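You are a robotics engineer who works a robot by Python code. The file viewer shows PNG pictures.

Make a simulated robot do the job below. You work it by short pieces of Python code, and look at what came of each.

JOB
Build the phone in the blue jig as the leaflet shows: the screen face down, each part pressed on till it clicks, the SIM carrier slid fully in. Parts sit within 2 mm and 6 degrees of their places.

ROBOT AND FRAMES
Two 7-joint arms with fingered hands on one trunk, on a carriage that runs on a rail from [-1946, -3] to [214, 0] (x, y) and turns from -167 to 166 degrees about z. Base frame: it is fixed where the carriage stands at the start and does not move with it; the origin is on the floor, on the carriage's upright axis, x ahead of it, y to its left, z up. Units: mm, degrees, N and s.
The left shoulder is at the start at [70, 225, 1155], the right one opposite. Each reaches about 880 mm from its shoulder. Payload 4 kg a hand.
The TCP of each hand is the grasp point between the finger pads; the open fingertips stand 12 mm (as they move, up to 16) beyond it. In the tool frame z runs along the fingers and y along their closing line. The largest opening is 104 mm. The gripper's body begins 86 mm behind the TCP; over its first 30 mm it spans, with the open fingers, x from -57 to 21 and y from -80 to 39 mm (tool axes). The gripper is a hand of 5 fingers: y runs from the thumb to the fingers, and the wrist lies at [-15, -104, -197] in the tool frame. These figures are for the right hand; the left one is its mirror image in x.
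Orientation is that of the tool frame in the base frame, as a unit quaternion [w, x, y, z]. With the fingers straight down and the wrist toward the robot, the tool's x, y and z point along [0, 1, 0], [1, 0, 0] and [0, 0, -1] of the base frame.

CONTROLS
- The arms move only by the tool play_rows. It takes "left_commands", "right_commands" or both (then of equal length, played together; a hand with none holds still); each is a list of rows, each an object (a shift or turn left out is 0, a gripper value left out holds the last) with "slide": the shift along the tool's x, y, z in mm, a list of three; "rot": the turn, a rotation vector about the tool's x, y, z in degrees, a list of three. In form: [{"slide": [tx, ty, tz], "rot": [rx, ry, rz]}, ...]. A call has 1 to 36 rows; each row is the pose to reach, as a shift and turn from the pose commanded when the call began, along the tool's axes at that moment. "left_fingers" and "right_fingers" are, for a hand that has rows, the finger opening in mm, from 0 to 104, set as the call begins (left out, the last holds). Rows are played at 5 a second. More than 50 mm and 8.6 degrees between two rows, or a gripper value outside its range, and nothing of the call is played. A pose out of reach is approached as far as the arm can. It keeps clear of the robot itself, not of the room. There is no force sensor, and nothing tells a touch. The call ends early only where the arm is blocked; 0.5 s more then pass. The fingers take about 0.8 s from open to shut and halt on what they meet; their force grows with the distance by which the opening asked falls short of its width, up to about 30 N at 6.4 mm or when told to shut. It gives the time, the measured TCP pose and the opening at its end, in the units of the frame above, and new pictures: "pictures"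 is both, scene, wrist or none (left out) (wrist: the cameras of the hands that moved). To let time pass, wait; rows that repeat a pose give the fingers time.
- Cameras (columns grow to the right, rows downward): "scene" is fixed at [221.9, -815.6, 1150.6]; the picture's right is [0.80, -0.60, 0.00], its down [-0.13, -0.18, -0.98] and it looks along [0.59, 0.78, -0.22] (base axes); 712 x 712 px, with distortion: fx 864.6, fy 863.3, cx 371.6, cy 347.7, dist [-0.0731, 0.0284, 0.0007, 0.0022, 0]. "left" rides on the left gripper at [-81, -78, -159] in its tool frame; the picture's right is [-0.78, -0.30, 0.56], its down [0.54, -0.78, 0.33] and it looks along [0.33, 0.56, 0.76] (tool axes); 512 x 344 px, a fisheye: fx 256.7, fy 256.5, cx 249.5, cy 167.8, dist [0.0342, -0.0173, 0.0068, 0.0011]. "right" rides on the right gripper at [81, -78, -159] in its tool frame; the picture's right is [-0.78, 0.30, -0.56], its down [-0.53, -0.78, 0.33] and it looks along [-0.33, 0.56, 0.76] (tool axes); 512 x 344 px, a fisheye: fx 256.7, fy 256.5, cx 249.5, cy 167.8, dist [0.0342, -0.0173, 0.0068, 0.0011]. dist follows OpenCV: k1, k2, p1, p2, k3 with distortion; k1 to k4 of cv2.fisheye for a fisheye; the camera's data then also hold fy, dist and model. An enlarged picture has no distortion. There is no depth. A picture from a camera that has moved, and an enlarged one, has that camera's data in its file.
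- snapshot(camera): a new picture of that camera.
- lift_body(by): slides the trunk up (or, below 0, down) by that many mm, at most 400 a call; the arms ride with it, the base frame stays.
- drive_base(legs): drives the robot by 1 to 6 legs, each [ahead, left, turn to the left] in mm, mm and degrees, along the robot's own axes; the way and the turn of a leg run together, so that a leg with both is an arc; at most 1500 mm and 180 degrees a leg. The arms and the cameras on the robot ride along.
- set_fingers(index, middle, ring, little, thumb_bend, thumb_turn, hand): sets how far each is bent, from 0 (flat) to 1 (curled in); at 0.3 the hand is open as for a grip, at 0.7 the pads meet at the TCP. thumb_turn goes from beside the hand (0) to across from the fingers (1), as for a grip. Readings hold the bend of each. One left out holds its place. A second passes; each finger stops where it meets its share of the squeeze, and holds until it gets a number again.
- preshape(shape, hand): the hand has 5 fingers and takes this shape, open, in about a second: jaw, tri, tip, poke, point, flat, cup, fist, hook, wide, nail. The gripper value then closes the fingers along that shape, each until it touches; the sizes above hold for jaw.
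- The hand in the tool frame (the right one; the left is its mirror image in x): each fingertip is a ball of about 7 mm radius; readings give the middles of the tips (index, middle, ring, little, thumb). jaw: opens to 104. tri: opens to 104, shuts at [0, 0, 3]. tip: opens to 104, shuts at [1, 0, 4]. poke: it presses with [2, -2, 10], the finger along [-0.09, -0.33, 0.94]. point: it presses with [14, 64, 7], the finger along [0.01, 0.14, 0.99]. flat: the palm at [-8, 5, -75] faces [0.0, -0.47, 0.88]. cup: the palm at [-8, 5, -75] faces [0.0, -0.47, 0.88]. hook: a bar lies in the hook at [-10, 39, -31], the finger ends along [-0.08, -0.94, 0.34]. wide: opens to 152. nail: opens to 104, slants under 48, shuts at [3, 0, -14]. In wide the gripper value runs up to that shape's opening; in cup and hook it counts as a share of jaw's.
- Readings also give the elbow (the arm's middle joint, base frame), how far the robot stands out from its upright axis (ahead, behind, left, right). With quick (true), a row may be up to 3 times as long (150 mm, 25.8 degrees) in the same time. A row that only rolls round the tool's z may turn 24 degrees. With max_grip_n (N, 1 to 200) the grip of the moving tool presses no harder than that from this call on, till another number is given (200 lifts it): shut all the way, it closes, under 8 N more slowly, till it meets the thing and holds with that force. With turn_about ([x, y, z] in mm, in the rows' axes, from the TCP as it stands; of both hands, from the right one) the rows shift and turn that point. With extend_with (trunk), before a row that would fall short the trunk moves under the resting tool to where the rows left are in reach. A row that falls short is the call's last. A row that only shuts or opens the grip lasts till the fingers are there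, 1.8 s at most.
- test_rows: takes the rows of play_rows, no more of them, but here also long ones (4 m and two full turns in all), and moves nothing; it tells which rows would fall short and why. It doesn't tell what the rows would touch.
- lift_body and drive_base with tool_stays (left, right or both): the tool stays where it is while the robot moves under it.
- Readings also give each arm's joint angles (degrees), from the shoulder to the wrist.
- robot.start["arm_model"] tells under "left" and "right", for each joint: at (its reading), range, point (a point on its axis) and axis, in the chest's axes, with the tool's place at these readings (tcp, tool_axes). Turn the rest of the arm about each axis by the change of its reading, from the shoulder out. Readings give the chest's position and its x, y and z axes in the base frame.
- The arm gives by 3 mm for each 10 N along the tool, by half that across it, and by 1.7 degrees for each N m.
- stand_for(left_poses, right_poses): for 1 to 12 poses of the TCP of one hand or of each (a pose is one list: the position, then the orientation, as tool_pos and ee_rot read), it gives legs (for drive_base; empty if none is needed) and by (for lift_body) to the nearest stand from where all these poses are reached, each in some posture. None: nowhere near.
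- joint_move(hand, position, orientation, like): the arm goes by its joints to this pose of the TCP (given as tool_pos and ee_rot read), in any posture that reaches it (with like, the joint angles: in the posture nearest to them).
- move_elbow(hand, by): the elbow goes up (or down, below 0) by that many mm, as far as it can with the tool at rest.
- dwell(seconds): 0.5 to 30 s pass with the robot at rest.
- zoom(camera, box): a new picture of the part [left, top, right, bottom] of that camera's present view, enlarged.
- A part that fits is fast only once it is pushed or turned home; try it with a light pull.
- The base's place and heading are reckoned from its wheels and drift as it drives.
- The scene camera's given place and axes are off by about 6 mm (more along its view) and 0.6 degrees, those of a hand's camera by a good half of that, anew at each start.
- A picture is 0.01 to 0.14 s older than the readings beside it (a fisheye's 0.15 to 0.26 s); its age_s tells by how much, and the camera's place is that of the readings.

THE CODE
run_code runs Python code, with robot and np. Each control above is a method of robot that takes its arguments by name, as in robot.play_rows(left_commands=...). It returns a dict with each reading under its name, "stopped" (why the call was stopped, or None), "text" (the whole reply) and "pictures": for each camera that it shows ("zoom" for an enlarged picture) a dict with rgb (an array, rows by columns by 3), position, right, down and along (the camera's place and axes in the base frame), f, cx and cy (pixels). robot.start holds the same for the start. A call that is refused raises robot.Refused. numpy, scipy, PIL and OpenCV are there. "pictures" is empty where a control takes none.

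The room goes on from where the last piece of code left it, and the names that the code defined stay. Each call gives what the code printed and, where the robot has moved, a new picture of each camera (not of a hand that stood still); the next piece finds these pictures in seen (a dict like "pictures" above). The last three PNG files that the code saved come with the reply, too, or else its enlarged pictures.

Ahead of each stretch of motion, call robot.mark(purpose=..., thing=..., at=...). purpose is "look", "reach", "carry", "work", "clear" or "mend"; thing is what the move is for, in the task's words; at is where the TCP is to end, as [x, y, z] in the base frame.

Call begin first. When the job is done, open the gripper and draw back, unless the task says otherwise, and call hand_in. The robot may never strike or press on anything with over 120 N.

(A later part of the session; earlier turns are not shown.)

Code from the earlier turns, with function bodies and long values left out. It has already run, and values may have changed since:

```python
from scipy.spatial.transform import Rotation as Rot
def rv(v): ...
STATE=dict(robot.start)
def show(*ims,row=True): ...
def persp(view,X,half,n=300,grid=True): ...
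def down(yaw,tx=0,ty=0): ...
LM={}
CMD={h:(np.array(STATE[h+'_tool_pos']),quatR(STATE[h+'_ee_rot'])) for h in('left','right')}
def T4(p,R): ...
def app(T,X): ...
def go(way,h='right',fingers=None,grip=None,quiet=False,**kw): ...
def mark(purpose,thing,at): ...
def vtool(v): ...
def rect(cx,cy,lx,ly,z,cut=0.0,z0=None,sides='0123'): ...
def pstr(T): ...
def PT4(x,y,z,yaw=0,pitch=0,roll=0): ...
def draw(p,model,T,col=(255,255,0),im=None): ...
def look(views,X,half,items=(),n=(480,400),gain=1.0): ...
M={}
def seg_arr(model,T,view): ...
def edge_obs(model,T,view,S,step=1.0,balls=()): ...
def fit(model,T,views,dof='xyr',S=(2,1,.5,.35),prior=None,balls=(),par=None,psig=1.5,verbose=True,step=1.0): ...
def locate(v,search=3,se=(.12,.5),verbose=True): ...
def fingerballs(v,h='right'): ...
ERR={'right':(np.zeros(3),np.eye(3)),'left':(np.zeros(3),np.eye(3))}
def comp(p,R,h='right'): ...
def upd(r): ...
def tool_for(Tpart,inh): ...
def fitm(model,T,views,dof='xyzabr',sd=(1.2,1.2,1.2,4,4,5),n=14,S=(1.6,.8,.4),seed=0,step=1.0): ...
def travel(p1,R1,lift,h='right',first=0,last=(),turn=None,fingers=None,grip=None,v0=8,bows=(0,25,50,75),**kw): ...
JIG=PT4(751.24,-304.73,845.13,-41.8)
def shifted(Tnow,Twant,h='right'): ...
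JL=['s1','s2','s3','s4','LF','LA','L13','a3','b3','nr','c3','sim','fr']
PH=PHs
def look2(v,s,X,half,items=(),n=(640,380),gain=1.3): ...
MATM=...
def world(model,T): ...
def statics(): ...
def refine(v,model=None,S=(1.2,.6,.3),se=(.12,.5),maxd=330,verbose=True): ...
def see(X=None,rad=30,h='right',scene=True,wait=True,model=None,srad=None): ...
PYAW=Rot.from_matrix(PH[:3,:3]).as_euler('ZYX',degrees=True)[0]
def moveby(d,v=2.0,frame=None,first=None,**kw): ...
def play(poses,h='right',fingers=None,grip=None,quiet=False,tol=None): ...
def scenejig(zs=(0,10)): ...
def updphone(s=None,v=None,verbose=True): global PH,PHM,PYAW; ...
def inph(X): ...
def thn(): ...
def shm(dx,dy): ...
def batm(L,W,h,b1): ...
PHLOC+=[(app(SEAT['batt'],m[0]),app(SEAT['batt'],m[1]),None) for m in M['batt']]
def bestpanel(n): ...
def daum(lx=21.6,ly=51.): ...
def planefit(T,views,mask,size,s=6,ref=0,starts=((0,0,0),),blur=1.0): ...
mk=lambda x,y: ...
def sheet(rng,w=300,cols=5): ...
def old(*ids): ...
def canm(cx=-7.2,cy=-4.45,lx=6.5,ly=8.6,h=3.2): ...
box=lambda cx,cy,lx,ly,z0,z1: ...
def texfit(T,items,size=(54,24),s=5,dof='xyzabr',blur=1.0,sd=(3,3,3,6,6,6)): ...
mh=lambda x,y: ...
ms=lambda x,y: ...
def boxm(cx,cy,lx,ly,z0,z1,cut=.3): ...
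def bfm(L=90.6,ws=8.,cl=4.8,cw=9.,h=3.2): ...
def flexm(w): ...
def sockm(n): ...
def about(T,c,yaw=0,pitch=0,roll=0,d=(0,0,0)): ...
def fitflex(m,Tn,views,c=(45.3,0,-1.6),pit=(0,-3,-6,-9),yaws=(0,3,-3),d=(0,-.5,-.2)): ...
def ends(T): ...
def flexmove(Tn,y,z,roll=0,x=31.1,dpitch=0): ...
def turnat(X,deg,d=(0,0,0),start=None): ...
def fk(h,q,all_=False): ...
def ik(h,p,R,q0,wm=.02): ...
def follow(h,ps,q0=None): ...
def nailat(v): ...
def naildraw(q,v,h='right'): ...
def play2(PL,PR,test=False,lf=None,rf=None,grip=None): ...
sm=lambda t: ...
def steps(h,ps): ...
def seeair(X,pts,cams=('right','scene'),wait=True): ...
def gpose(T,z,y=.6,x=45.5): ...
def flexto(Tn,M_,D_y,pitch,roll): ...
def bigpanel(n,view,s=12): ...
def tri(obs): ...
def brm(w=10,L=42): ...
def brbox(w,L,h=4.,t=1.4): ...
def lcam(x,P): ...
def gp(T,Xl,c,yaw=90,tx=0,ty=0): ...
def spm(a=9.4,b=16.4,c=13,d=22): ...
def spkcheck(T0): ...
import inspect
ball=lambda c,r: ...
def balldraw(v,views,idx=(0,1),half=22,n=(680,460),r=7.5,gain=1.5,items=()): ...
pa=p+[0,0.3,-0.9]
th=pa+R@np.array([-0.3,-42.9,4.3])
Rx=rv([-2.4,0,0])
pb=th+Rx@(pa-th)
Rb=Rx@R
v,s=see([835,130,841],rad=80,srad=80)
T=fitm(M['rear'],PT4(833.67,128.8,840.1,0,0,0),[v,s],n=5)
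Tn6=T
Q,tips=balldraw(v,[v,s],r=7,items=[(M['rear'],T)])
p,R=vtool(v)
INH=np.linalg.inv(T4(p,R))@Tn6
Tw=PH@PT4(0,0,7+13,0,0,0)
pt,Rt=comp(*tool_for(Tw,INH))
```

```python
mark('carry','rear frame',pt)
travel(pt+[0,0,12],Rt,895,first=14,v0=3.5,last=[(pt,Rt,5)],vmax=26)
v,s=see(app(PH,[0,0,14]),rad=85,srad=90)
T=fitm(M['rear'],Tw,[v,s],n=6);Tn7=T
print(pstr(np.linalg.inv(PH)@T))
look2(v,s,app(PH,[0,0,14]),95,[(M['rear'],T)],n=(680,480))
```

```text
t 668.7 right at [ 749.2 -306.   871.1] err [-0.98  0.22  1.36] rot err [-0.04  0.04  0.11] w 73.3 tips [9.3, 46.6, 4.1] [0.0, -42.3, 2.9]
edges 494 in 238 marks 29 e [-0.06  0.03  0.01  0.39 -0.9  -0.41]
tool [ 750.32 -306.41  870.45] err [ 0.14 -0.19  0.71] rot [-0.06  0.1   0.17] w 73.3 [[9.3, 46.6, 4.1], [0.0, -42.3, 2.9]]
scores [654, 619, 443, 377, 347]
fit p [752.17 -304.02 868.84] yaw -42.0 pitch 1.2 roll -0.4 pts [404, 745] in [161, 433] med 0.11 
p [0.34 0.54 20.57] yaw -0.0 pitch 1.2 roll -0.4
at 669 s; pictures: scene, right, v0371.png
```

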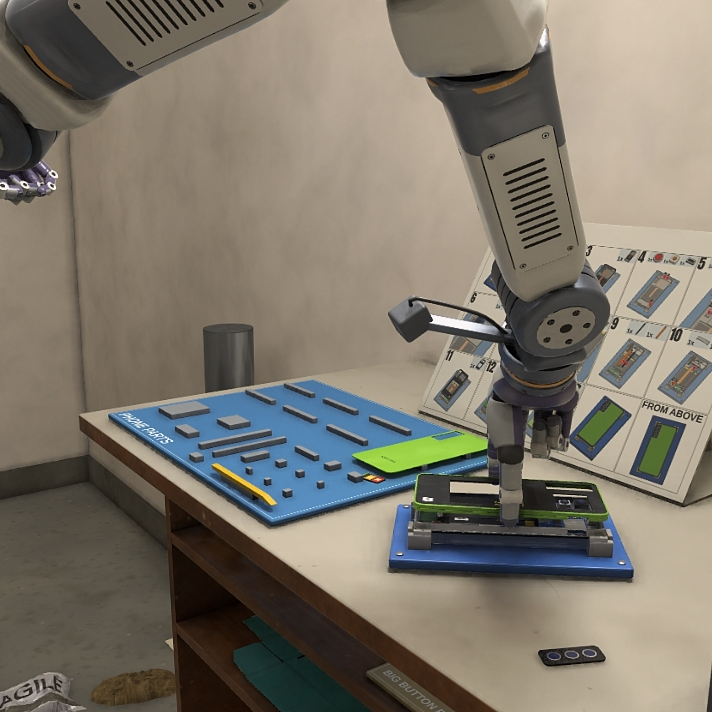

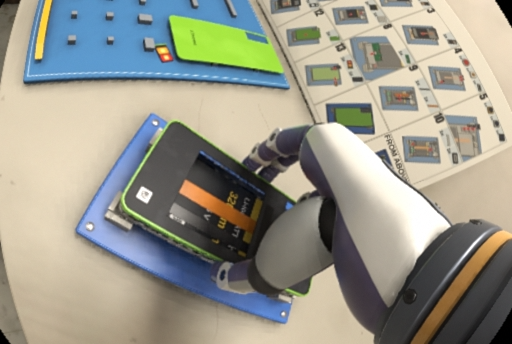

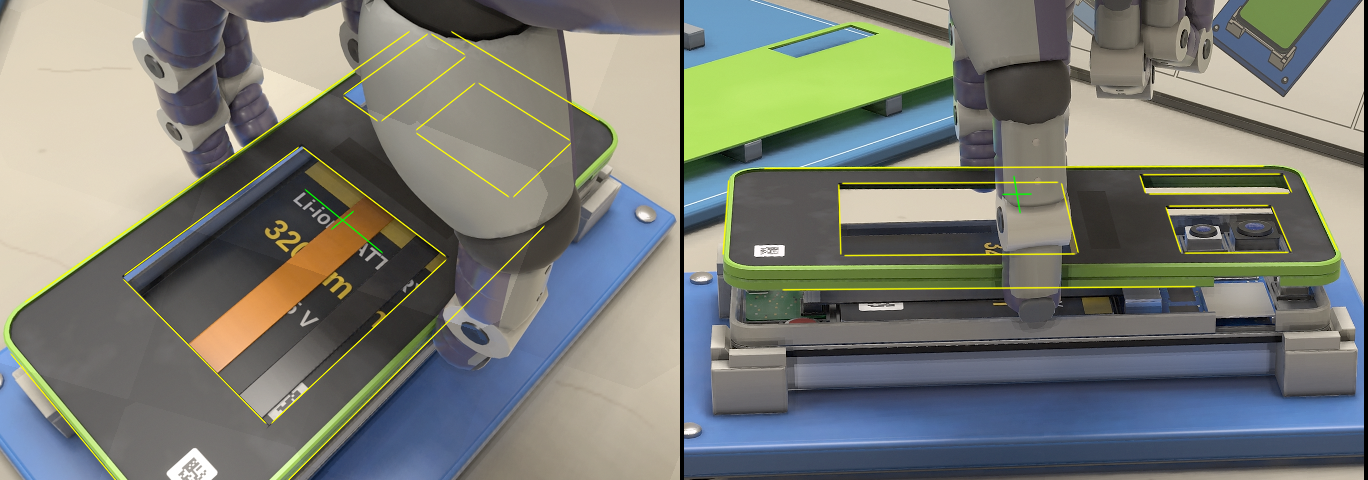

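```python
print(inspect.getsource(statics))
print(len(PHLOC));
for m in PHLOC: print(np.round(m[0],1),np.round(m[1],1),m[2])
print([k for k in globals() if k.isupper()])
for vv,nm in((v,'hand'),(s,'scene')):
    T_=fit(M['rear'],Tn7,[vv],'xyzabr',S=(.8,.4,.3),verbose=True);print(nm,pstr(np.linalg.inv(PH)@T_))
look([v],app(PH,[-40,-10,5]),75,[(statics(),np.eye(4))],n=(1100,800),gain=1.3)
```

```text
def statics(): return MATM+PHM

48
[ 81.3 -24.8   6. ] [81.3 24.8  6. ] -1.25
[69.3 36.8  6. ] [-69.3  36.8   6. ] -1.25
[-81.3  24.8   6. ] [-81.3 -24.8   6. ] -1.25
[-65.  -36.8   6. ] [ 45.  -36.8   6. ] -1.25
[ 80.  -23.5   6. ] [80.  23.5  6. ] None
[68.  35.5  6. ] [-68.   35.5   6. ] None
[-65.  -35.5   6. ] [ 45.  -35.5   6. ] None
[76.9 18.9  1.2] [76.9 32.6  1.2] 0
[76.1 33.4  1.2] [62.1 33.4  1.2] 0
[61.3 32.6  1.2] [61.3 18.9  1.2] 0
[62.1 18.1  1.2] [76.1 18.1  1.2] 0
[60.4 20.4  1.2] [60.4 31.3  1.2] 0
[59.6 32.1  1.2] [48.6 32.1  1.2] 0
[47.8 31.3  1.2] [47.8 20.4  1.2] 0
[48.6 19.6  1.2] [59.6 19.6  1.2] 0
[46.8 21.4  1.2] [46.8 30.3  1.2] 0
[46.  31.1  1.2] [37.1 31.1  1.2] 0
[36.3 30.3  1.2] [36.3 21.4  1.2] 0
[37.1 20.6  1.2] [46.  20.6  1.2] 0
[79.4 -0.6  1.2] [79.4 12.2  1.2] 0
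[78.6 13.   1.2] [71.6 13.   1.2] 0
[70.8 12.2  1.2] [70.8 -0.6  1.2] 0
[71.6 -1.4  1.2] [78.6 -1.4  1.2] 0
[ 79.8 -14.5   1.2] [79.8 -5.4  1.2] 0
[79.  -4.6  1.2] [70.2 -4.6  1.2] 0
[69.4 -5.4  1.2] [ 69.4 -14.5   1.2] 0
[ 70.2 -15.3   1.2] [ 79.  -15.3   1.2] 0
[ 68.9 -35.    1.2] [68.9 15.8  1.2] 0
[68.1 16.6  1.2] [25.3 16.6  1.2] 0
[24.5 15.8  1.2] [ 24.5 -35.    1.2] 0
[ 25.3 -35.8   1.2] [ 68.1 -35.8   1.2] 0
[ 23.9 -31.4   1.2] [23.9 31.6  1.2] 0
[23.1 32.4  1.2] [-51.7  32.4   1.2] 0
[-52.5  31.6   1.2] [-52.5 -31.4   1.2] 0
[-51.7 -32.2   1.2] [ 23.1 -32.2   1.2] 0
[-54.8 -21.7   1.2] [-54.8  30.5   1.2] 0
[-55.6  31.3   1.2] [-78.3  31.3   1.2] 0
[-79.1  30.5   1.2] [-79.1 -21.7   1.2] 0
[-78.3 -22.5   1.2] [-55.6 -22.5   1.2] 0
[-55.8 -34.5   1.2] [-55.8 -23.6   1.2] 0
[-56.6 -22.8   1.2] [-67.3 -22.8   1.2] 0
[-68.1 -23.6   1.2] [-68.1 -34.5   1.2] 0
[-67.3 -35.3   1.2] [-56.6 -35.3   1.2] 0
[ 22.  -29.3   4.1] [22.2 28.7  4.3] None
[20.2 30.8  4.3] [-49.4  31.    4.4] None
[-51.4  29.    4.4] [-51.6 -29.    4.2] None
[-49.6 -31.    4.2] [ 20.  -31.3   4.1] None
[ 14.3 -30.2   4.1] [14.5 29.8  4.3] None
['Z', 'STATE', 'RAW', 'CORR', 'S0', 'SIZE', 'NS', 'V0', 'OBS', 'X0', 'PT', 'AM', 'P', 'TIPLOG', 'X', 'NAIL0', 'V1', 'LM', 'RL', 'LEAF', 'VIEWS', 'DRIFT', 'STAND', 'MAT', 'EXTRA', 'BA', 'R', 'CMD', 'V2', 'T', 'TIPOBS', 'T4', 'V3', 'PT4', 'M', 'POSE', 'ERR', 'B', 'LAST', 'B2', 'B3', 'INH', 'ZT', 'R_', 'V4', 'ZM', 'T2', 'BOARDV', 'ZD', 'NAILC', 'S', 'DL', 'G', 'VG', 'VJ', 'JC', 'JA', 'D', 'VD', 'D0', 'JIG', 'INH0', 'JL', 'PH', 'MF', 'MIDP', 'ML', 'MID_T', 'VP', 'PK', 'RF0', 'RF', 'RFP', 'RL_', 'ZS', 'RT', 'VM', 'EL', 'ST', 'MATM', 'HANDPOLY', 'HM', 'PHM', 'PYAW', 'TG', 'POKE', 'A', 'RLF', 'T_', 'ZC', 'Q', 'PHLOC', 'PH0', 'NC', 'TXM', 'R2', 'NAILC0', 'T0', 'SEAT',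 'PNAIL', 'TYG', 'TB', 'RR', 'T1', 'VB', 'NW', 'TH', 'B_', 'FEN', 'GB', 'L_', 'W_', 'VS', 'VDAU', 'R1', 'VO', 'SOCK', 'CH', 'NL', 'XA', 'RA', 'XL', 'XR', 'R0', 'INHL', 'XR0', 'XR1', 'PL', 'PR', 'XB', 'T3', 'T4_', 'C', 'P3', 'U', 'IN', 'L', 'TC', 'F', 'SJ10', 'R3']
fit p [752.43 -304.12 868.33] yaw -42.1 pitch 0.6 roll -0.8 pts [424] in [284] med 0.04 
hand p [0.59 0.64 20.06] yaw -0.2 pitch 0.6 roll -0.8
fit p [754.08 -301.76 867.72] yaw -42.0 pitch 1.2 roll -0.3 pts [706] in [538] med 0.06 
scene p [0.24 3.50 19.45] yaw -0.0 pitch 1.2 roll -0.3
at 669 s; pictures: v0372.png
```

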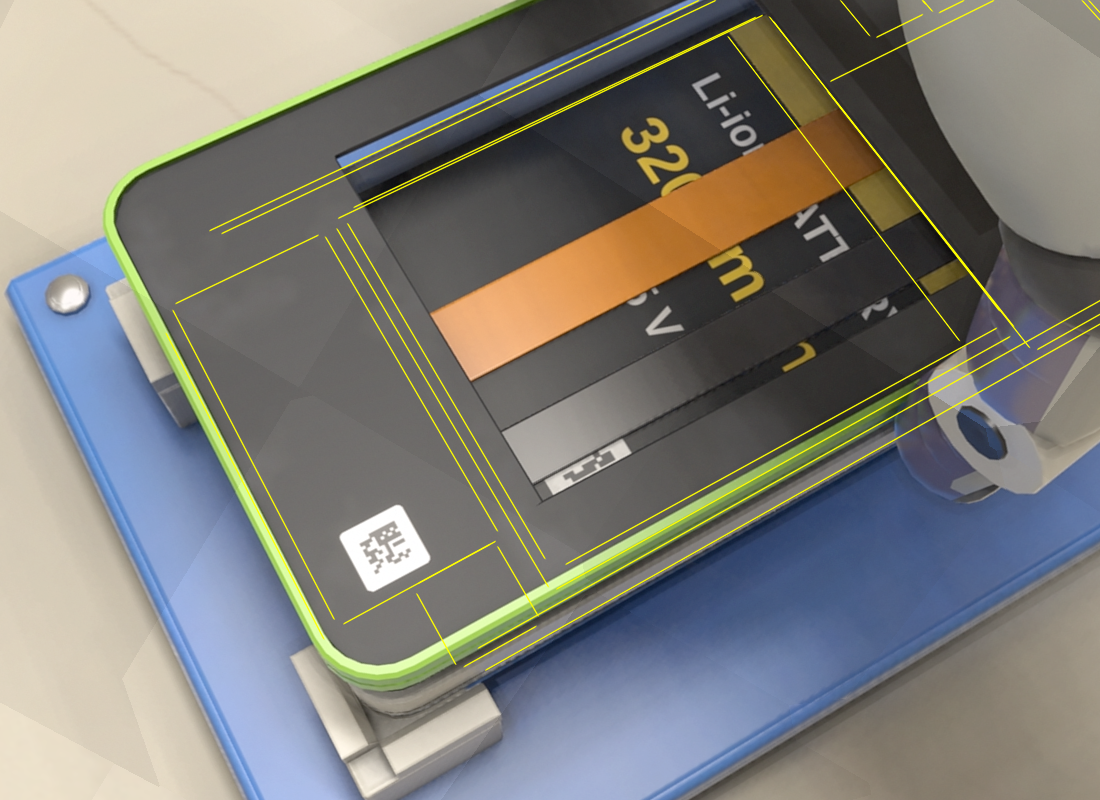

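```python
print(type(JL),JL if not isinstance(JL,list) or len(str(JL))<1500 else len(JL));print(pstr(JIG),pstr(np.linalg.inv(JIG)@PH))
print([ (k,np.round(LM[k]['X'],1)) for k in v['obs']])
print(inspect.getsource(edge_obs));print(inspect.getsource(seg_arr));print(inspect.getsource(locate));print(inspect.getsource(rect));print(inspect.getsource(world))
vs=[(k,x['cam']) for k,x in globals().items() if isinstance(x,dict) and 'tiles' in x and 'cam' in x];print(vs)
```

```text
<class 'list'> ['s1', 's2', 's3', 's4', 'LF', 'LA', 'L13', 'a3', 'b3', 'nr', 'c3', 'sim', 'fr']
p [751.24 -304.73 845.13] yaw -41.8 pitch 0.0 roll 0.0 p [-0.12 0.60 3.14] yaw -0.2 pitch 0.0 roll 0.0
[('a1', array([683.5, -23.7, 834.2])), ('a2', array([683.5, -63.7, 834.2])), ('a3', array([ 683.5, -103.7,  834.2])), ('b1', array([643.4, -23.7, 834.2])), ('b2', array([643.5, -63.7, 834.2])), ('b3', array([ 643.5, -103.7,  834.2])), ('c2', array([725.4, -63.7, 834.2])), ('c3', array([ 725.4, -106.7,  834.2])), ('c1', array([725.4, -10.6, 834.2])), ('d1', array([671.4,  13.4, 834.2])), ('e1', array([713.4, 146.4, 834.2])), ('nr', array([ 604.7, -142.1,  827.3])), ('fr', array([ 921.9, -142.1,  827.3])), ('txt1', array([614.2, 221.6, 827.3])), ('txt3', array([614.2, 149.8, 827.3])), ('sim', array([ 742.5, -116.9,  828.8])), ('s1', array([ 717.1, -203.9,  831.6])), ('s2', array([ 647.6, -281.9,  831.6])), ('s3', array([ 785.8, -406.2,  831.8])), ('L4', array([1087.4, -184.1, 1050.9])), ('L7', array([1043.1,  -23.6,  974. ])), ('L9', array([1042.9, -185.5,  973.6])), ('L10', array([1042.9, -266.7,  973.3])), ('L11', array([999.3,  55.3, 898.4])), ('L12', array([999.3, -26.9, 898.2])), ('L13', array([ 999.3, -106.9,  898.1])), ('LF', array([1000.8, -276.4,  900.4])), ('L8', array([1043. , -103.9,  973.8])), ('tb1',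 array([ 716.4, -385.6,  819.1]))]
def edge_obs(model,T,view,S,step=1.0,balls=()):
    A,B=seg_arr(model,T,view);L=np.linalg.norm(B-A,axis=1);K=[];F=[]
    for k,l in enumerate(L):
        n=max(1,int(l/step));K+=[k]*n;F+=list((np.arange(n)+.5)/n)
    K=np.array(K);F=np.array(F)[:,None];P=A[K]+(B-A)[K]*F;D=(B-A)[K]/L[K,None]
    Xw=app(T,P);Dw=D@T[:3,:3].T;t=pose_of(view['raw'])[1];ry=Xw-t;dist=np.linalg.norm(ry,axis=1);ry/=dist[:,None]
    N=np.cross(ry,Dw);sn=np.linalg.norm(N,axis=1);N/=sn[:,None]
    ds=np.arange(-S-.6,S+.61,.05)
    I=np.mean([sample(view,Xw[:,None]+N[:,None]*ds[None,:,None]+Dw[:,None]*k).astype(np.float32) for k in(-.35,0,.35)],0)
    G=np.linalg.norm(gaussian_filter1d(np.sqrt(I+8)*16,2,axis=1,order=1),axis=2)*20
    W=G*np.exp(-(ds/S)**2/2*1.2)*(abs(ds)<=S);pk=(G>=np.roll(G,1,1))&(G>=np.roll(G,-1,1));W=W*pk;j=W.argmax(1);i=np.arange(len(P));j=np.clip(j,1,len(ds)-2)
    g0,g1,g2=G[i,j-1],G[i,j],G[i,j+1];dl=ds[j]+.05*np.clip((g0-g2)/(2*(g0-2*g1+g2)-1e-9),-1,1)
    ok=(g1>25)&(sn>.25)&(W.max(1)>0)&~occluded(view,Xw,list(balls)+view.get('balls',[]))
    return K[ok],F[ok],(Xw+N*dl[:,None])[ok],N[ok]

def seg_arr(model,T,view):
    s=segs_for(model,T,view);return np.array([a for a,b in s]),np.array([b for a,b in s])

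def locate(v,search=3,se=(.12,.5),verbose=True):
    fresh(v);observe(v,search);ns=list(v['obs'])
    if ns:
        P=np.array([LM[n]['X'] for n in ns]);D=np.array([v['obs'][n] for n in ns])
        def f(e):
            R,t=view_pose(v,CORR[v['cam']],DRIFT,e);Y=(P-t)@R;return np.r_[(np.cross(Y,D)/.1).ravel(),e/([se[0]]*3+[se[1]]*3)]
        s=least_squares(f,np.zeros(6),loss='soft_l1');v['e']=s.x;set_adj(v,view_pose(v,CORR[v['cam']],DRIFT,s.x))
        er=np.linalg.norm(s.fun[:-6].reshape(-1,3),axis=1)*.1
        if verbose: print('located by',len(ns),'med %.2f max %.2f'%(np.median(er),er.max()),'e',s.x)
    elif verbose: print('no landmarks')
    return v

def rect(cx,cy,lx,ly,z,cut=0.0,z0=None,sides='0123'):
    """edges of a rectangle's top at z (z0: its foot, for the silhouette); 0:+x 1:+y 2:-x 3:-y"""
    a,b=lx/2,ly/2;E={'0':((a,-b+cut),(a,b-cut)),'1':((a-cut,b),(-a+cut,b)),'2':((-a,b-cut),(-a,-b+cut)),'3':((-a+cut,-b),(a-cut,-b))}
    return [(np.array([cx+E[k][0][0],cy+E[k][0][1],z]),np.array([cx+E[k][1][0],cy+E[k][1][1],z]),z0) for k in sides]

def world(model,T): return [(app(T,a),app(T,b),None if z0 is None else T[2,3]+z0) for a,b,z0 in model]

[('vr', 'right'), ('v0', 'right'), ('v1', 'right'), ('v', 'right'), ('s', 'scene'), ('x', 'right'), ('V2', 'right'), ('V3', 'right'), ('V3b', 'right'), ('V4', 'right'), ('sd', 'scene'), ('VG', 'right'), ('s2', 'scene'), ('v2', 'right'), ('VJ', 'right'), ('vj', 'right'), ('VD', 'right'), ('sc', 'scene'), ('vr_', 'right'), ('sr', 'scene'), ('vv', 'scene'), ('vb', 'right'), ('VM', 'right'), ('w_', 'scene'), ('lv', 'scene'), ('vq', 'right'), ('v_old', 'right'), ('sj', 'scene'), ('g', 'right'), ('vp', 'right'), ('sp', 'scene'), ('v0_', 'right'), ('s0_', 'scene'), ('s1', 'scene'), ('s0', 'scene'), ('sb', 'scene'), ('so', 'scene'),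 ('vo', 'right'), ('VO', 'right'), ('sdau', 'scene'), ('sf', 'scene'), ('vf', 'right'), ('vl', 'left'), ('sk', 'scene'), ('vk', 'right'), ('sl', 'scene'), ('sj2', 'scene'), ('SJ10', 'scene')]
at 669 s; pictures: none, as the robot has not moved
```

```python
locate(v);refine(v,MATM,maxd=900);p,R=vtool(v);print(p,p-CMD['right'][0])
T=fitm(M['rear'],Tn7,[v,s],n=6,sd=(.5,.8,.5,.5,.3,.3));print(pstr(np.linalg.inv(PH)@T))
for vv,nm in((v,'hand'),(s,'scene')):
    T_=fit(M['rear'],T,[vv],'xyzabr',S=(.8,.4,.3),verbose=True);print(nm,pstr(np.linalg.inv(PH)@T_))
print(pstr(np.linalg.inv(T4(p,R))@T),'|',pstr(INH))
look([s],app(PH,[-55,-30,10]),42,[(M['rear'],T),(PHLOC[:7],PH)],n=(1100,620),gain=1.3)
look([s],app(PH,[55,-30,10]),42,[(M['rear'],T),(PHLOC[:7],PH)],n=(1100,620),gain=1.3)
```

```text
located by 30 med 0.05 max 1.95 e [ 0.01 -0.02 -0.01  0.34 -0.65 -0.92]
edges 144 in 85 marks 30 e [-0.   -0.01 -0.    0.36 -0.68 -0.81]
[ 750.29 -306.2   870.05] [0.11 0.03 0.31]
scores [732, 731, 730, 730, 729]
fit p [752.20 -303.89 868.84] yaw -41.9 pitch 1.2 roll -0.2 pts [417, 745] in [255, 426] med 0.09 
p [0.27 0.67 20.57] yaw 0.0 pitch 1.2 roll -0.2
fit p [752.43 -303.84 868.05] yaw -41.9 pitch 1.5 roll 0.5 pts [400] in [342] med 0.05 
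hand p [0.41 0.86 19.78] yaw 0.1 pitch 1.5 roll 0.5
fit p [754.08 -301.76 867.72] yaw -42.0 pitch 1.2 roll -0.3 pts [707] in [536] med 0.06 
scene p [0.24 3.51 19.45] yaw -0.0 pitch 1.2 roll -0.3
p [0.13 2.98 1.24] yaw 179.5 pitch -0.5 roll 179.3 | p [-0.01 2.46 0.69] yaw 179.4 pitch 0.7 roll 179.5
at 669 s; pictures: v0373.png, v0374.png
```

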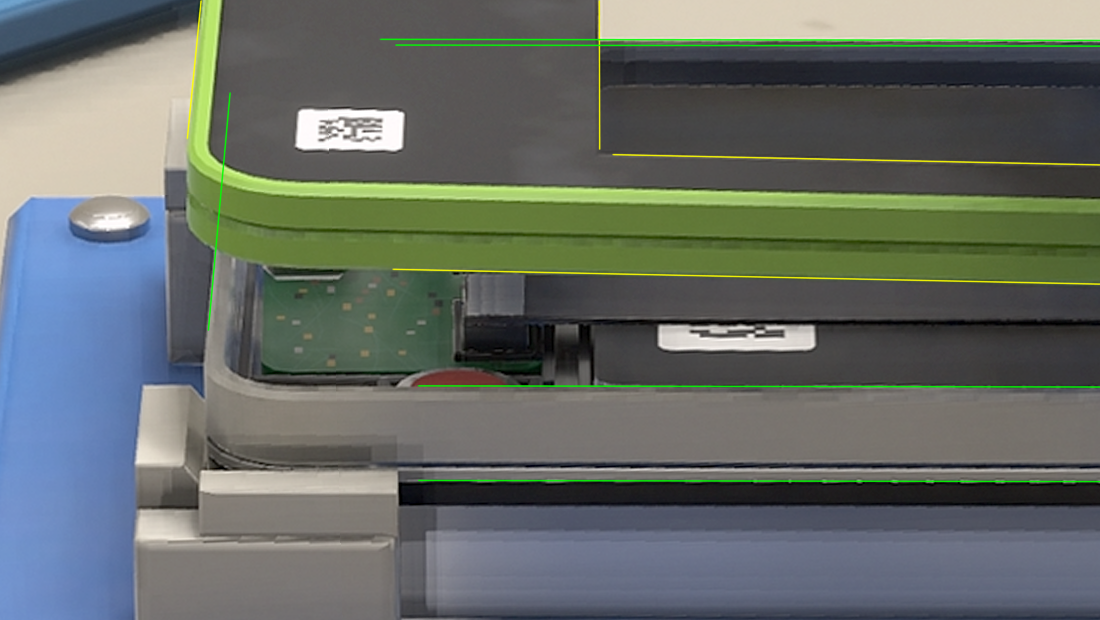

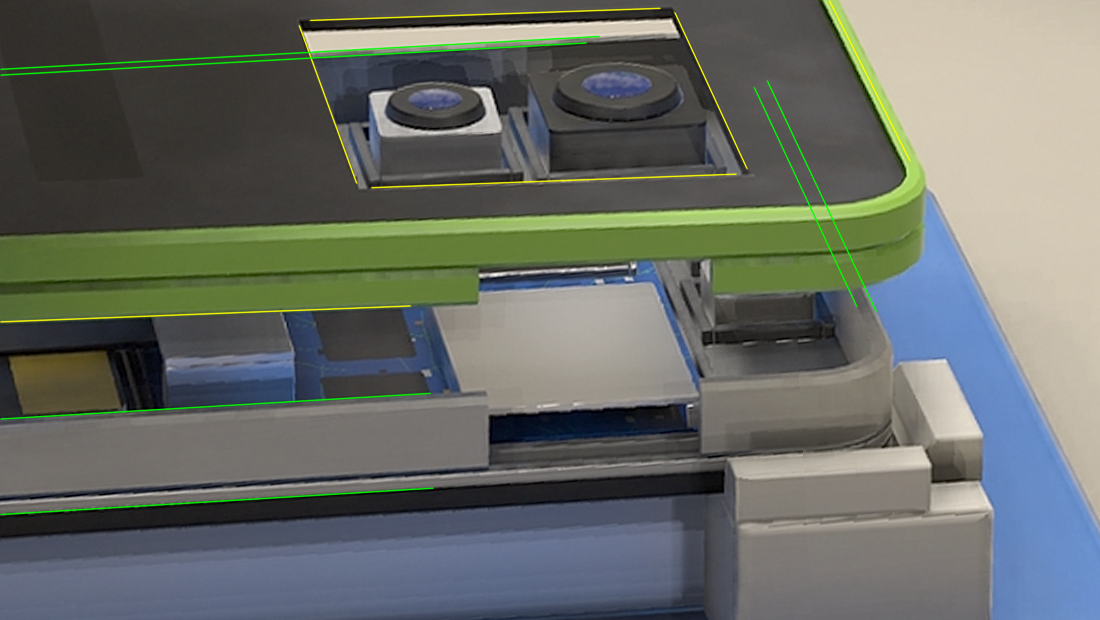

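```python
M['rear0']=M['rear']
def scl(m,k): return [(a*[k,k,1],b*[k,k,1],z0) for a,b,z0 in m]
T,par=fit(lambda k:scl(M['rear0'],1+k/100),T,[v,s],'xyzabr',S=(.6,.4,.3),par=[0.0]);print(pstr(np.linalg.inv(PH)@T))
M['rear']=scl(M['rear0'],1+par[0]/100);Tn7=T
def see2(X,rad=85,srad=90,wait=True):
    if wait: upd(robot.dwell(seconds=0.5))
    v,s=see(X,rad=rad,srad=srad,wait=False,model=MATM)
    refine(v,MATM,maxd=900,verbose=False);p,R=vtool(v);ERR['right']=(p-CMD['right'][0],R@CMD['right'][1].T);v['balls']=fingerballs(v);s['balls']=v['balls']
    return v,s
Tw=PH@PT4(0,0,12.9,0,0,0)
p3,R3=shifted(Tn7,Tw)
mark('carry','rear frame',p3+[0,0,-4.5])
go([(p3+[0,0,2.5],R3,3),(p3,R3,1.5)],wmax=1)
v,s=see2(app(PH,[0,0,10]))
T=fitm(M['rear'],Tw,[v,s],n=5,sd=(.6,.8,.6,.5,.3,.3));Tn8=T;print(pstr(np.linalg.inv(PH)@T))
def ends2(s,T,m='rear',z=8):
    out=[]
    for x in(-68,68):
        q=persp(s,app(PH,[x,-32,z]),24,(680,440));q['rgb']=(255*(q['rgb']/255.)**(1/1.3)).astype(np.uint8)
        if T is not None: draw(q,M[m],T,(255,255,0))
        out.append(q['rgb'])
    show(*out)
ends2(s,T)
```

```text
fit p [751.73 -304.03 868.99] yaw -42.0 pitch 1.1 roll -0.3 pts [362, 712] in [294, 530] med 0.07 [-0.5]
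p [0.01 0.25 20.72] yaw -0.1 pitch 1.1 roll -0.3
t 670.2 right at [ 749.4 -305.8  862.8] err [-0.6   0.6   0.89] rot err [-0.1  -0.04  0.17] w 73.3 tips [9.3, 46.6, 4.1] [0.0, -42.3, 2.9]
edges 91 in 49 marks 25 e [-0.05 -0.05 -0.03 -0.21 -1.13 -0.38]
tool [ 749.49 -306.96  861.5 ] err [-0.5  -0.56 -0.41] rot [-0.17 -0.1   0.1 ] w 73.3 [[9.3, 46.6, 4.1], [0.0, -42.3, 2.9]]
scores [784, 780, 756, 750, 746]
fit p [750.98 -304.83 860.55] yaw -42.1 pitch -0.2 roll -0.1 pts [357, 717] in [260, 499] med 0.06 
p [-0.00 -0.85 12.28] yaw -0.1 pitch -0.2 roll -0.1
at 671 s; pictures: scene, right, v0375.png
```

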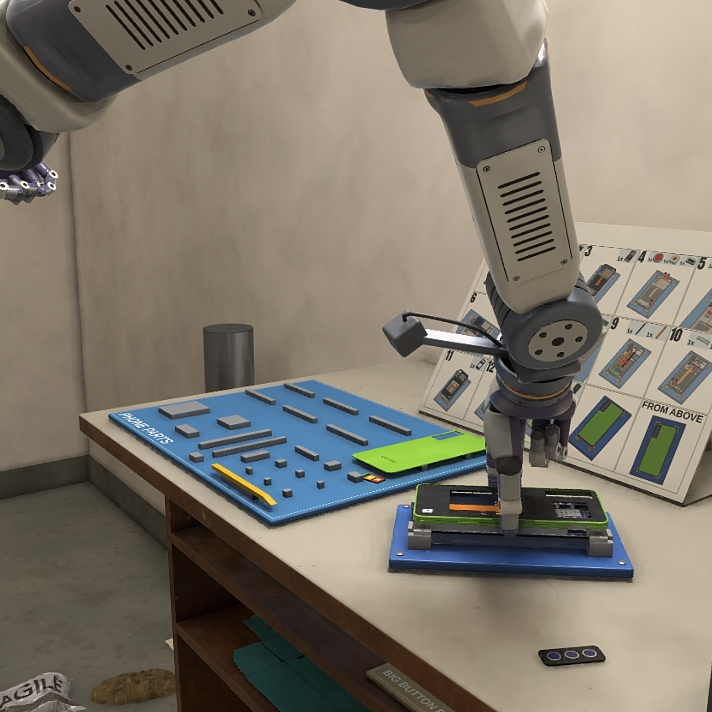

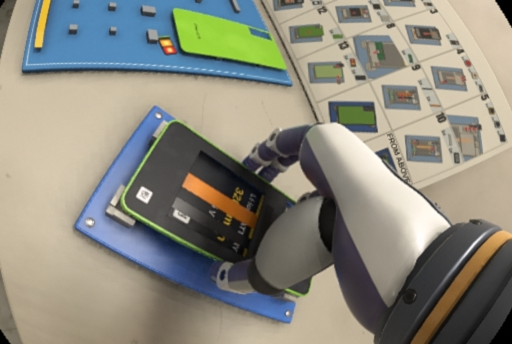

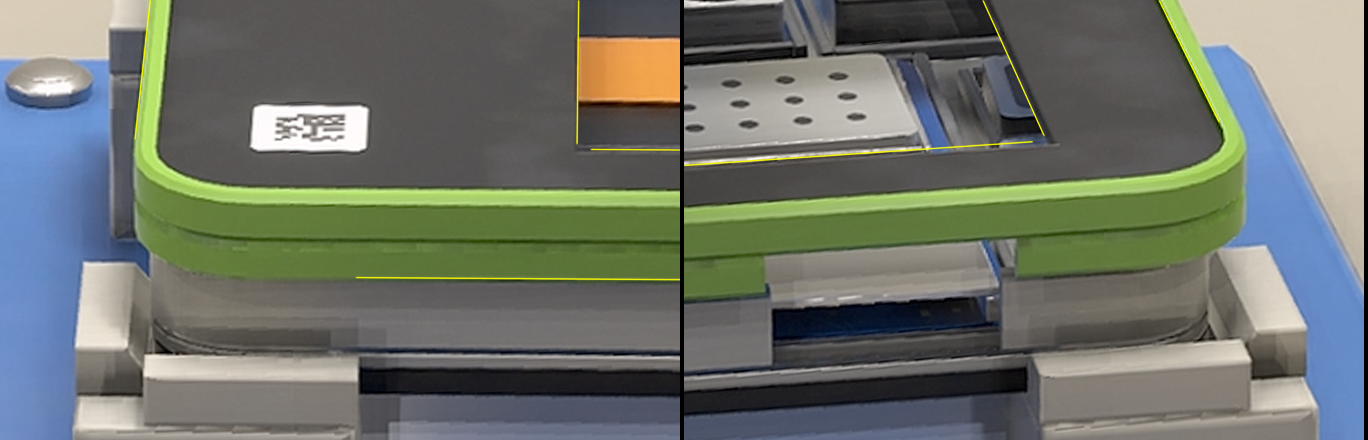

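```python
moveby([0,0.85,-1.9],v=0.9,first=0)
v,s=see2(app(PH,[0,0,10]))
T=fitm(M['rear'],PH@PT4(0,0,10.4),[v,s],n=5,sd=(.6,.8,.6,.5,.3,.3));Tn9=T;print(pstr(np.linalg.inv(PH)@T))
p,R=vtool(v);print(pstr(np.linalg.inv(T4(p,R))@T))
ends2(s,T)
```

```text
edges 84 in 52 marks 29 e [-0.04 -0.04 -0.05 -0.17 -1.06  0.17]
tool [ 749.64 -306.53  859.03] err [-0.92 -0.76 -0.98] rot [-0.16 -0.06  0.13] w 73.3 [[9.3, 46.6, 4.1], [0.0, -42.3, 2.9]]
scores [796, 776, 774, 767, 750]
fit p [751.03 -304.35 858.03] yaw -42.0 pitch 0.4 roll 0.2 pts [376, 709] in [277, 521] med 0.06 
p [-0.29 -0.46 9.76] yaw -0.1 pitch 0.4 roll 0.2
p [0.45 2.53 1.02] yaw 179.7 pitch -1.0 roll 179.4
at 672 s; pictures: scene, v0376.png
```

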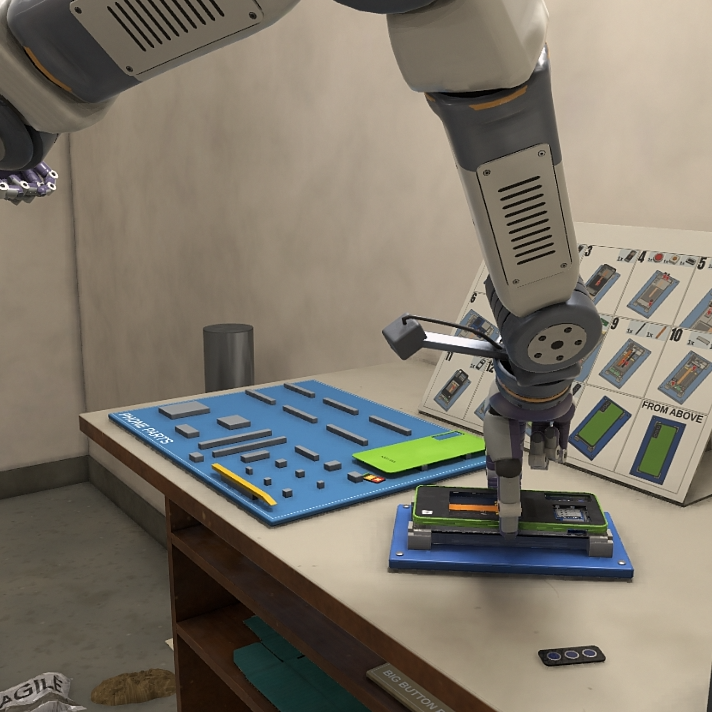

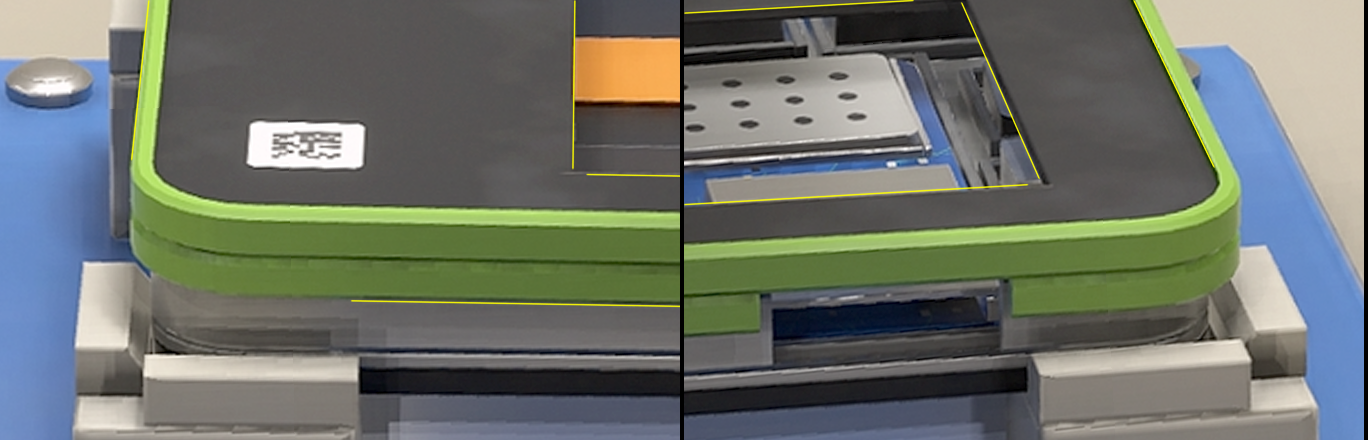

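```python
moveby([0.2,0.3,-2.0],v=0.7)
v,s=see2(app(PH,[0,0,8]))
T=fitm(M['rear'],PH@PT4(0,0,8.2),[v,s],n=5,sd=(.6,.8,.6,.5,.3,.3));Tn9=T;print(pstr(np.linalg.inv(PH)@T))
p,R=vtool(v);print(pstr(np.linalg.inv(T4(p,R))@T))
ends2(s,T,z=6)
```

```text
edges 78 in 41 marks 30 e [ 0.1   0.04  0.02 -0.28 -0.32 -0.54]
tool [ 749.89 -305.99  857.37] err [-1.02 -0.32 -0.63] rot [-0.18 -0.07  0.12] w 73.0 [[9.3, 46.6, 4.1], [0.0, -42.3, 2.9]]
scores [757, 757, 756, 756, 755]
fit p [751.16 -304.06 856.53] yaw -42.0 pitch -0.0 roll 0.0 pts [356, 708] in [213, 494] med 0.07 
p [-0.38 -0.15 8.26] yaw -0.0 pitch -0.0 roll 0.0
p [0.38 2.27 0.86] yaw 179.7 pitch -0.6 roll 179.2
at 674 s; pictures: scene, v0377.png
```

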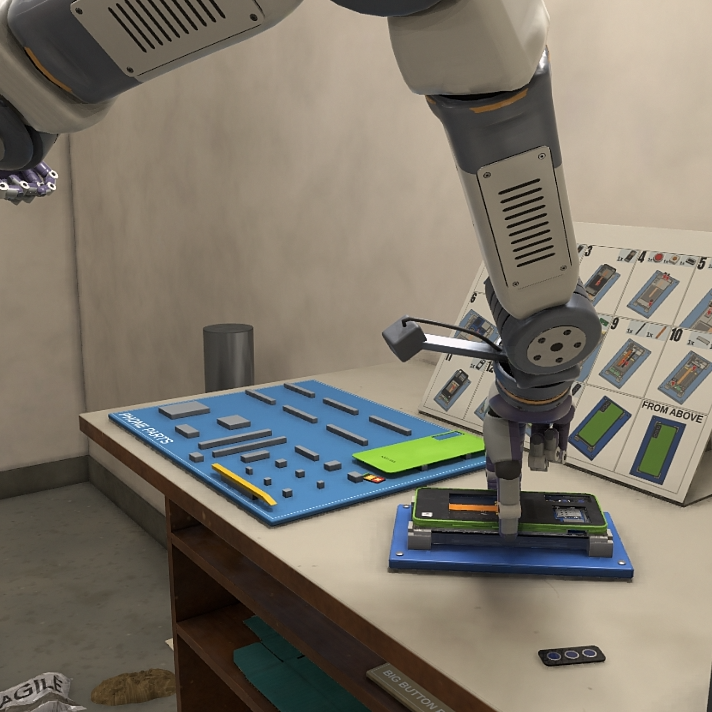

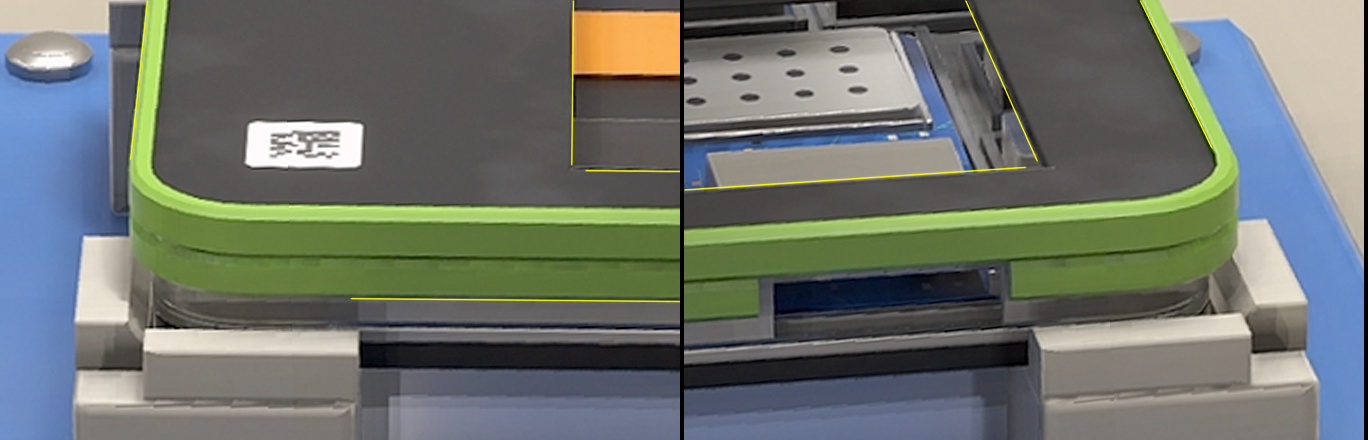

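```python
moveby([0.7,0.15,-0.7],v=0.6)
mark('clear','rear frame',CMD['right'][0])
play([CMD['right']]*2,fingers=85,quiet=True)
v,s=see2(app(PH,[0,0,8]),wait=False)
T=fitm(M['rear'],PH@PT4(0,0,8.2),[v,s],n=5,sd=(.6,.8,.6,.5,.3,.3));Tn9=T;print(pstr(np.linalg.inv(PH)@T))
ends2(s,T,z=6);SR0=s
p,R=vtool(v);print(inph(p),STATE['right_fingertips'])
```

```text
edges 66 in 40 marks 30 e [ 0.05  0.09  0.05 -0.29 -0.86 -0.52]
tool [ 751.23 -306.4   856.9 ] err [-0.31 -0.37 -0.4 ] rot [-0.17 -0.07  0.12] w 84.2 [[8.7, 48.9, 3.6], [0.0, -51.2, 2.7]]
scores [763, 762, 761, 761, 761]
fit p [751.61 -304.43 856.57] yaw -42.0 pitch -0.1 roll -0.0 pts [361, 703] in [216, 521] med 0.07 
p [0.20 -0.13 8.30] yaw -0.0 pitch -0.1 roll -0.0
[ 1.23 -1.85  8.62] [[8.7, 48.9, 3.6], [-8.7, 50.4, 3.1], [-25.4, -6.1, -57.1], [-35.3, -8.9, -62.5], [0.0, -51.2, 2.7]]
at 676 s; pictures: scene, right, v0378.png
```

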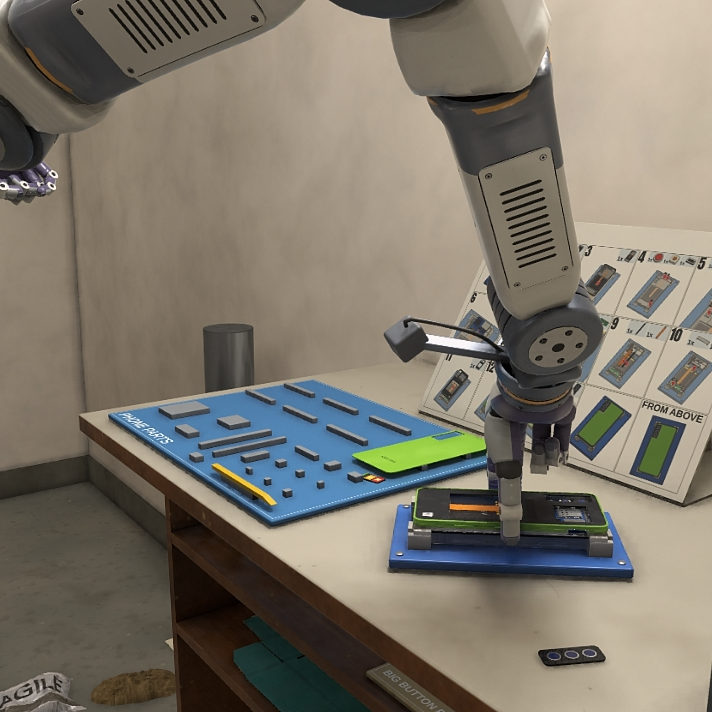

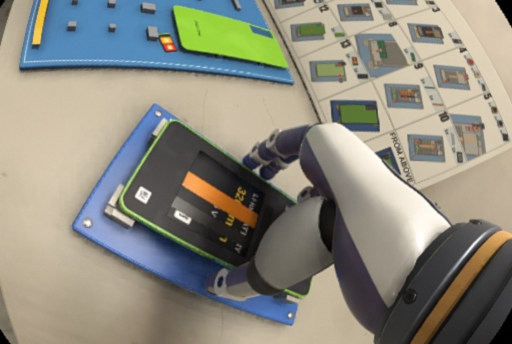

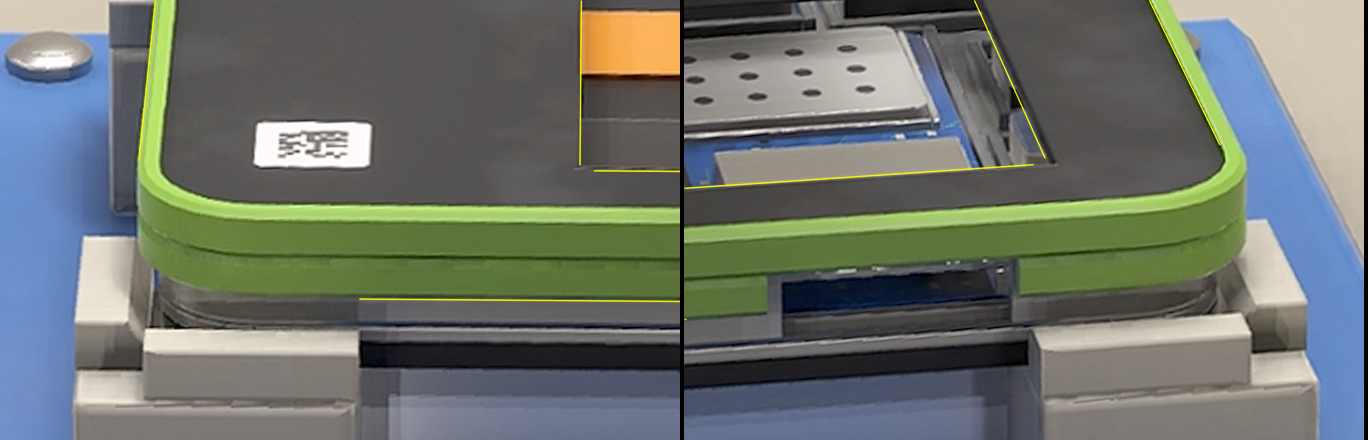

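```python
PH=PH@PT4(0.58,0,0);PHM=world(PHLOC,PH)
p,R=CMD['right']
Rp=down(PYAW+90,0.6,0)
pw=app(PH,[-0.2,0.4,8.3+11+3.2])
pc,Rc=comp(pw,Rp)
mark('work','rear frame',pw+[0,0,-4])
go([(p+[0,0,13],R,6),(pc+[0,0,0.5],Rc,3)],quiet=True)
go([(pc,Rc,0.25)],fingers=52,quiet=True)
v,s=see2(app(PH,[0,0,12]))
p,R=vtool(v);tips=p+np.array(STATE['right_fingertips'])@R.T;print(app(np.linalg.inv(PH),tips[[0,1,4]]))
Q,tips=balldraw(v,[v,s],r=7,items=[(M['rear'],Tn9)]);Q,tips=balldraw(v,[v,s],idx=(4,),r=7.5,items=[(M['rear'],Tn9)])
```

```text
edges 100 in 58 marks 24 e [-0.06 -0.04 -0.04  0.49 -1.23 -0.59]
tool [ 752.2  -304.25  870.83] err [-0.21 -0.46 -0.36] rot [ 0.19 -0.14 -0.31] w 51.2 [[9.0, 33.7, 4.2], [0.7, -34.1, 2.5]]
[[ -8.82  34.15  18.21]
 [  8.87  32.91  18.46]
 [ -1.02 -33.71  20.22]]
at 680 s; pictures: scene, right, v0379.png, v0380.png
```

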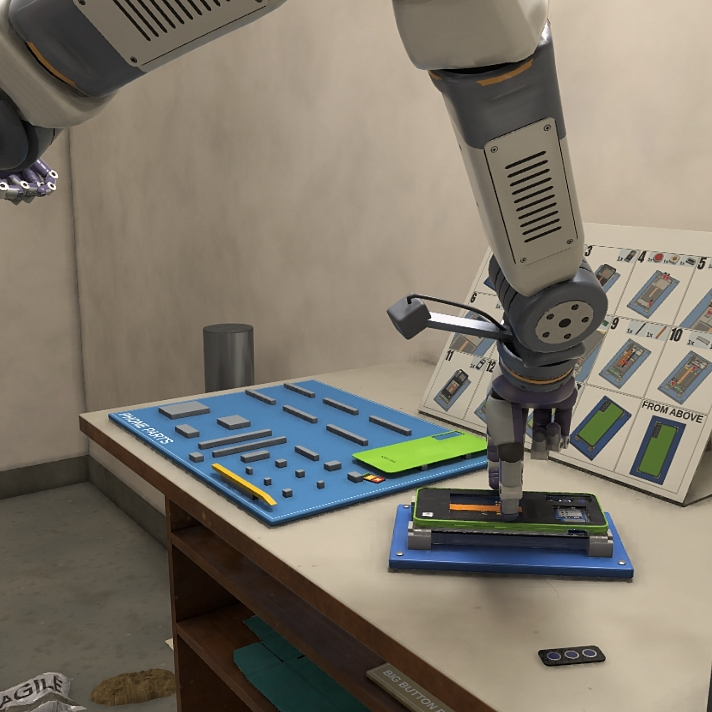

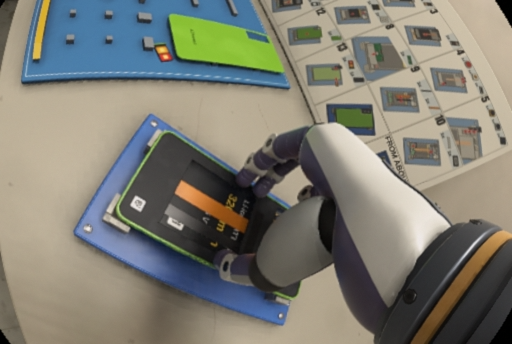

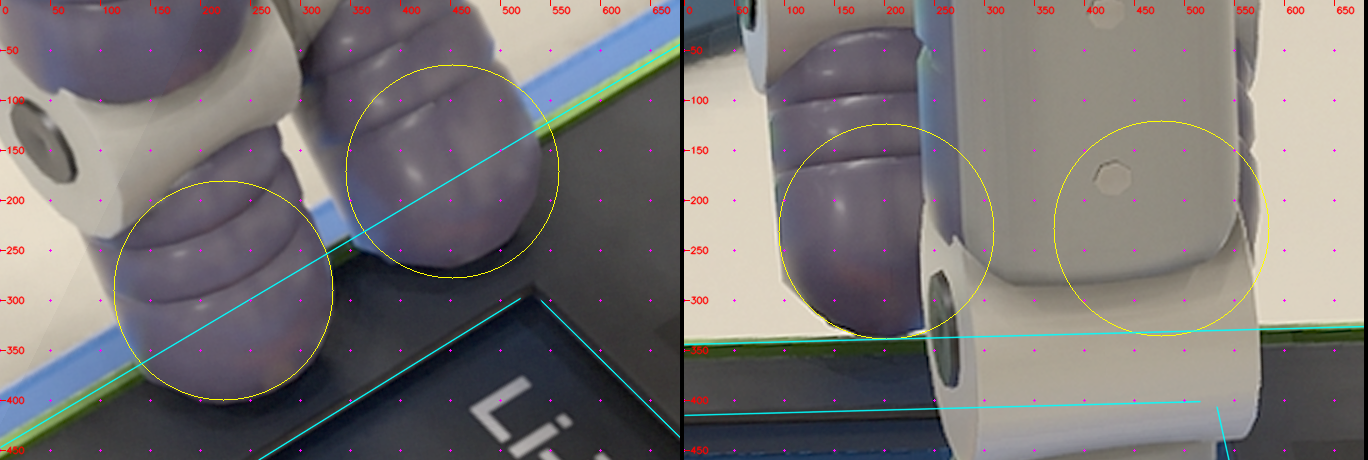

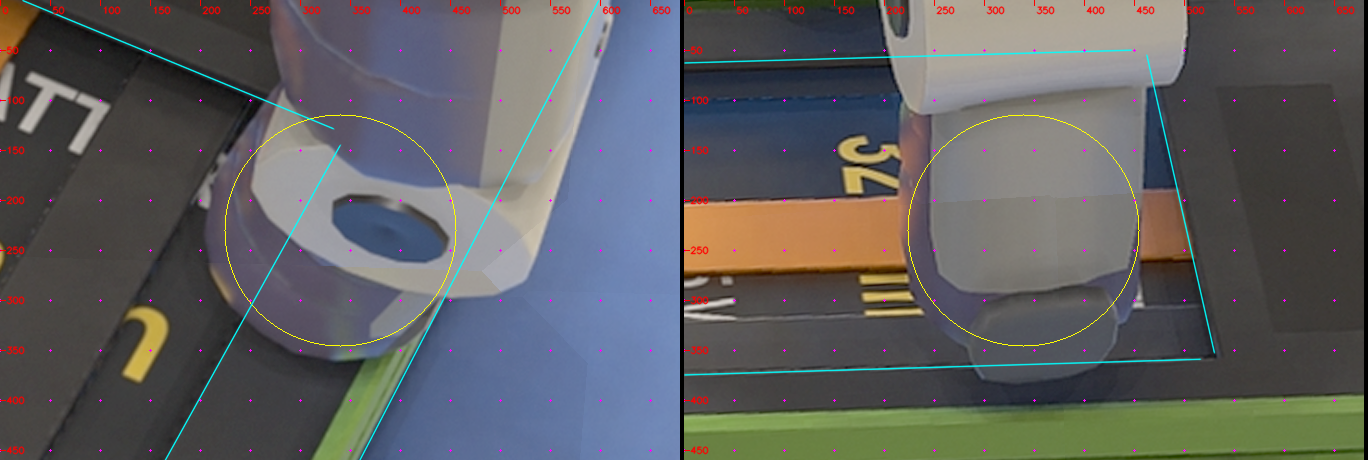

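```python
p0_,R0_=CMD['right'];Rp=PH[:3,:3]
a=p0_+[0,0,-2.9];c=p0_+Rp@[0.3,0,0]+[0,0,-2.7-9]
mark('work','rear frame',c)
go([(a,R0_,1.5),(c,R0_,1.5)],quiet=True)
v,s=see2(app(PH,[0,0,8]))
T=fitm(M['rear'],PH@PT4(0,0,7.2),[v,s],n=5,sd=(.6,.8,.6,.5,.3,.3));print(pstr(np.linalg.inv(PH)@T))
p,R=vtool(v);tips=p+np.array(STATE['right_fingertips'])@R.T;print(app(np.linalg.inv(PH),tips[[0,1,4]]))
ends2(s,T,z=6);SR1=s
```

```text
edges 97 in 54 marks 23 e [-0.05 -0.05  0.02 -0.24 -0.87 -0.96]
tool [ 752.51 -303.48  866.62] err [-0.12  0.51  7.14] rot [ 0.01 -0.57  0.03] w 51.9 [[8.6, 32.6, 2.6], [-0.5, -35.2, 2.3]]
scores [742, 734, 726, 723, 669]
fit p [751.17 -304.49 855.34] yaw -42.0 pitch -0.2 roll -0.1 pts [383, 730] in [180, 458] med 0.10 
p [-0.68 -0.47 7.07] yaw -0.1 pitch -0.2 roll -0.1
[[ -8.88  33.79  15.63]
 [  9.32  32.76  15.02]
 [  0.11 -34.03  16.12]]
at 682 s; pictures: scene, right, v0381.png
```

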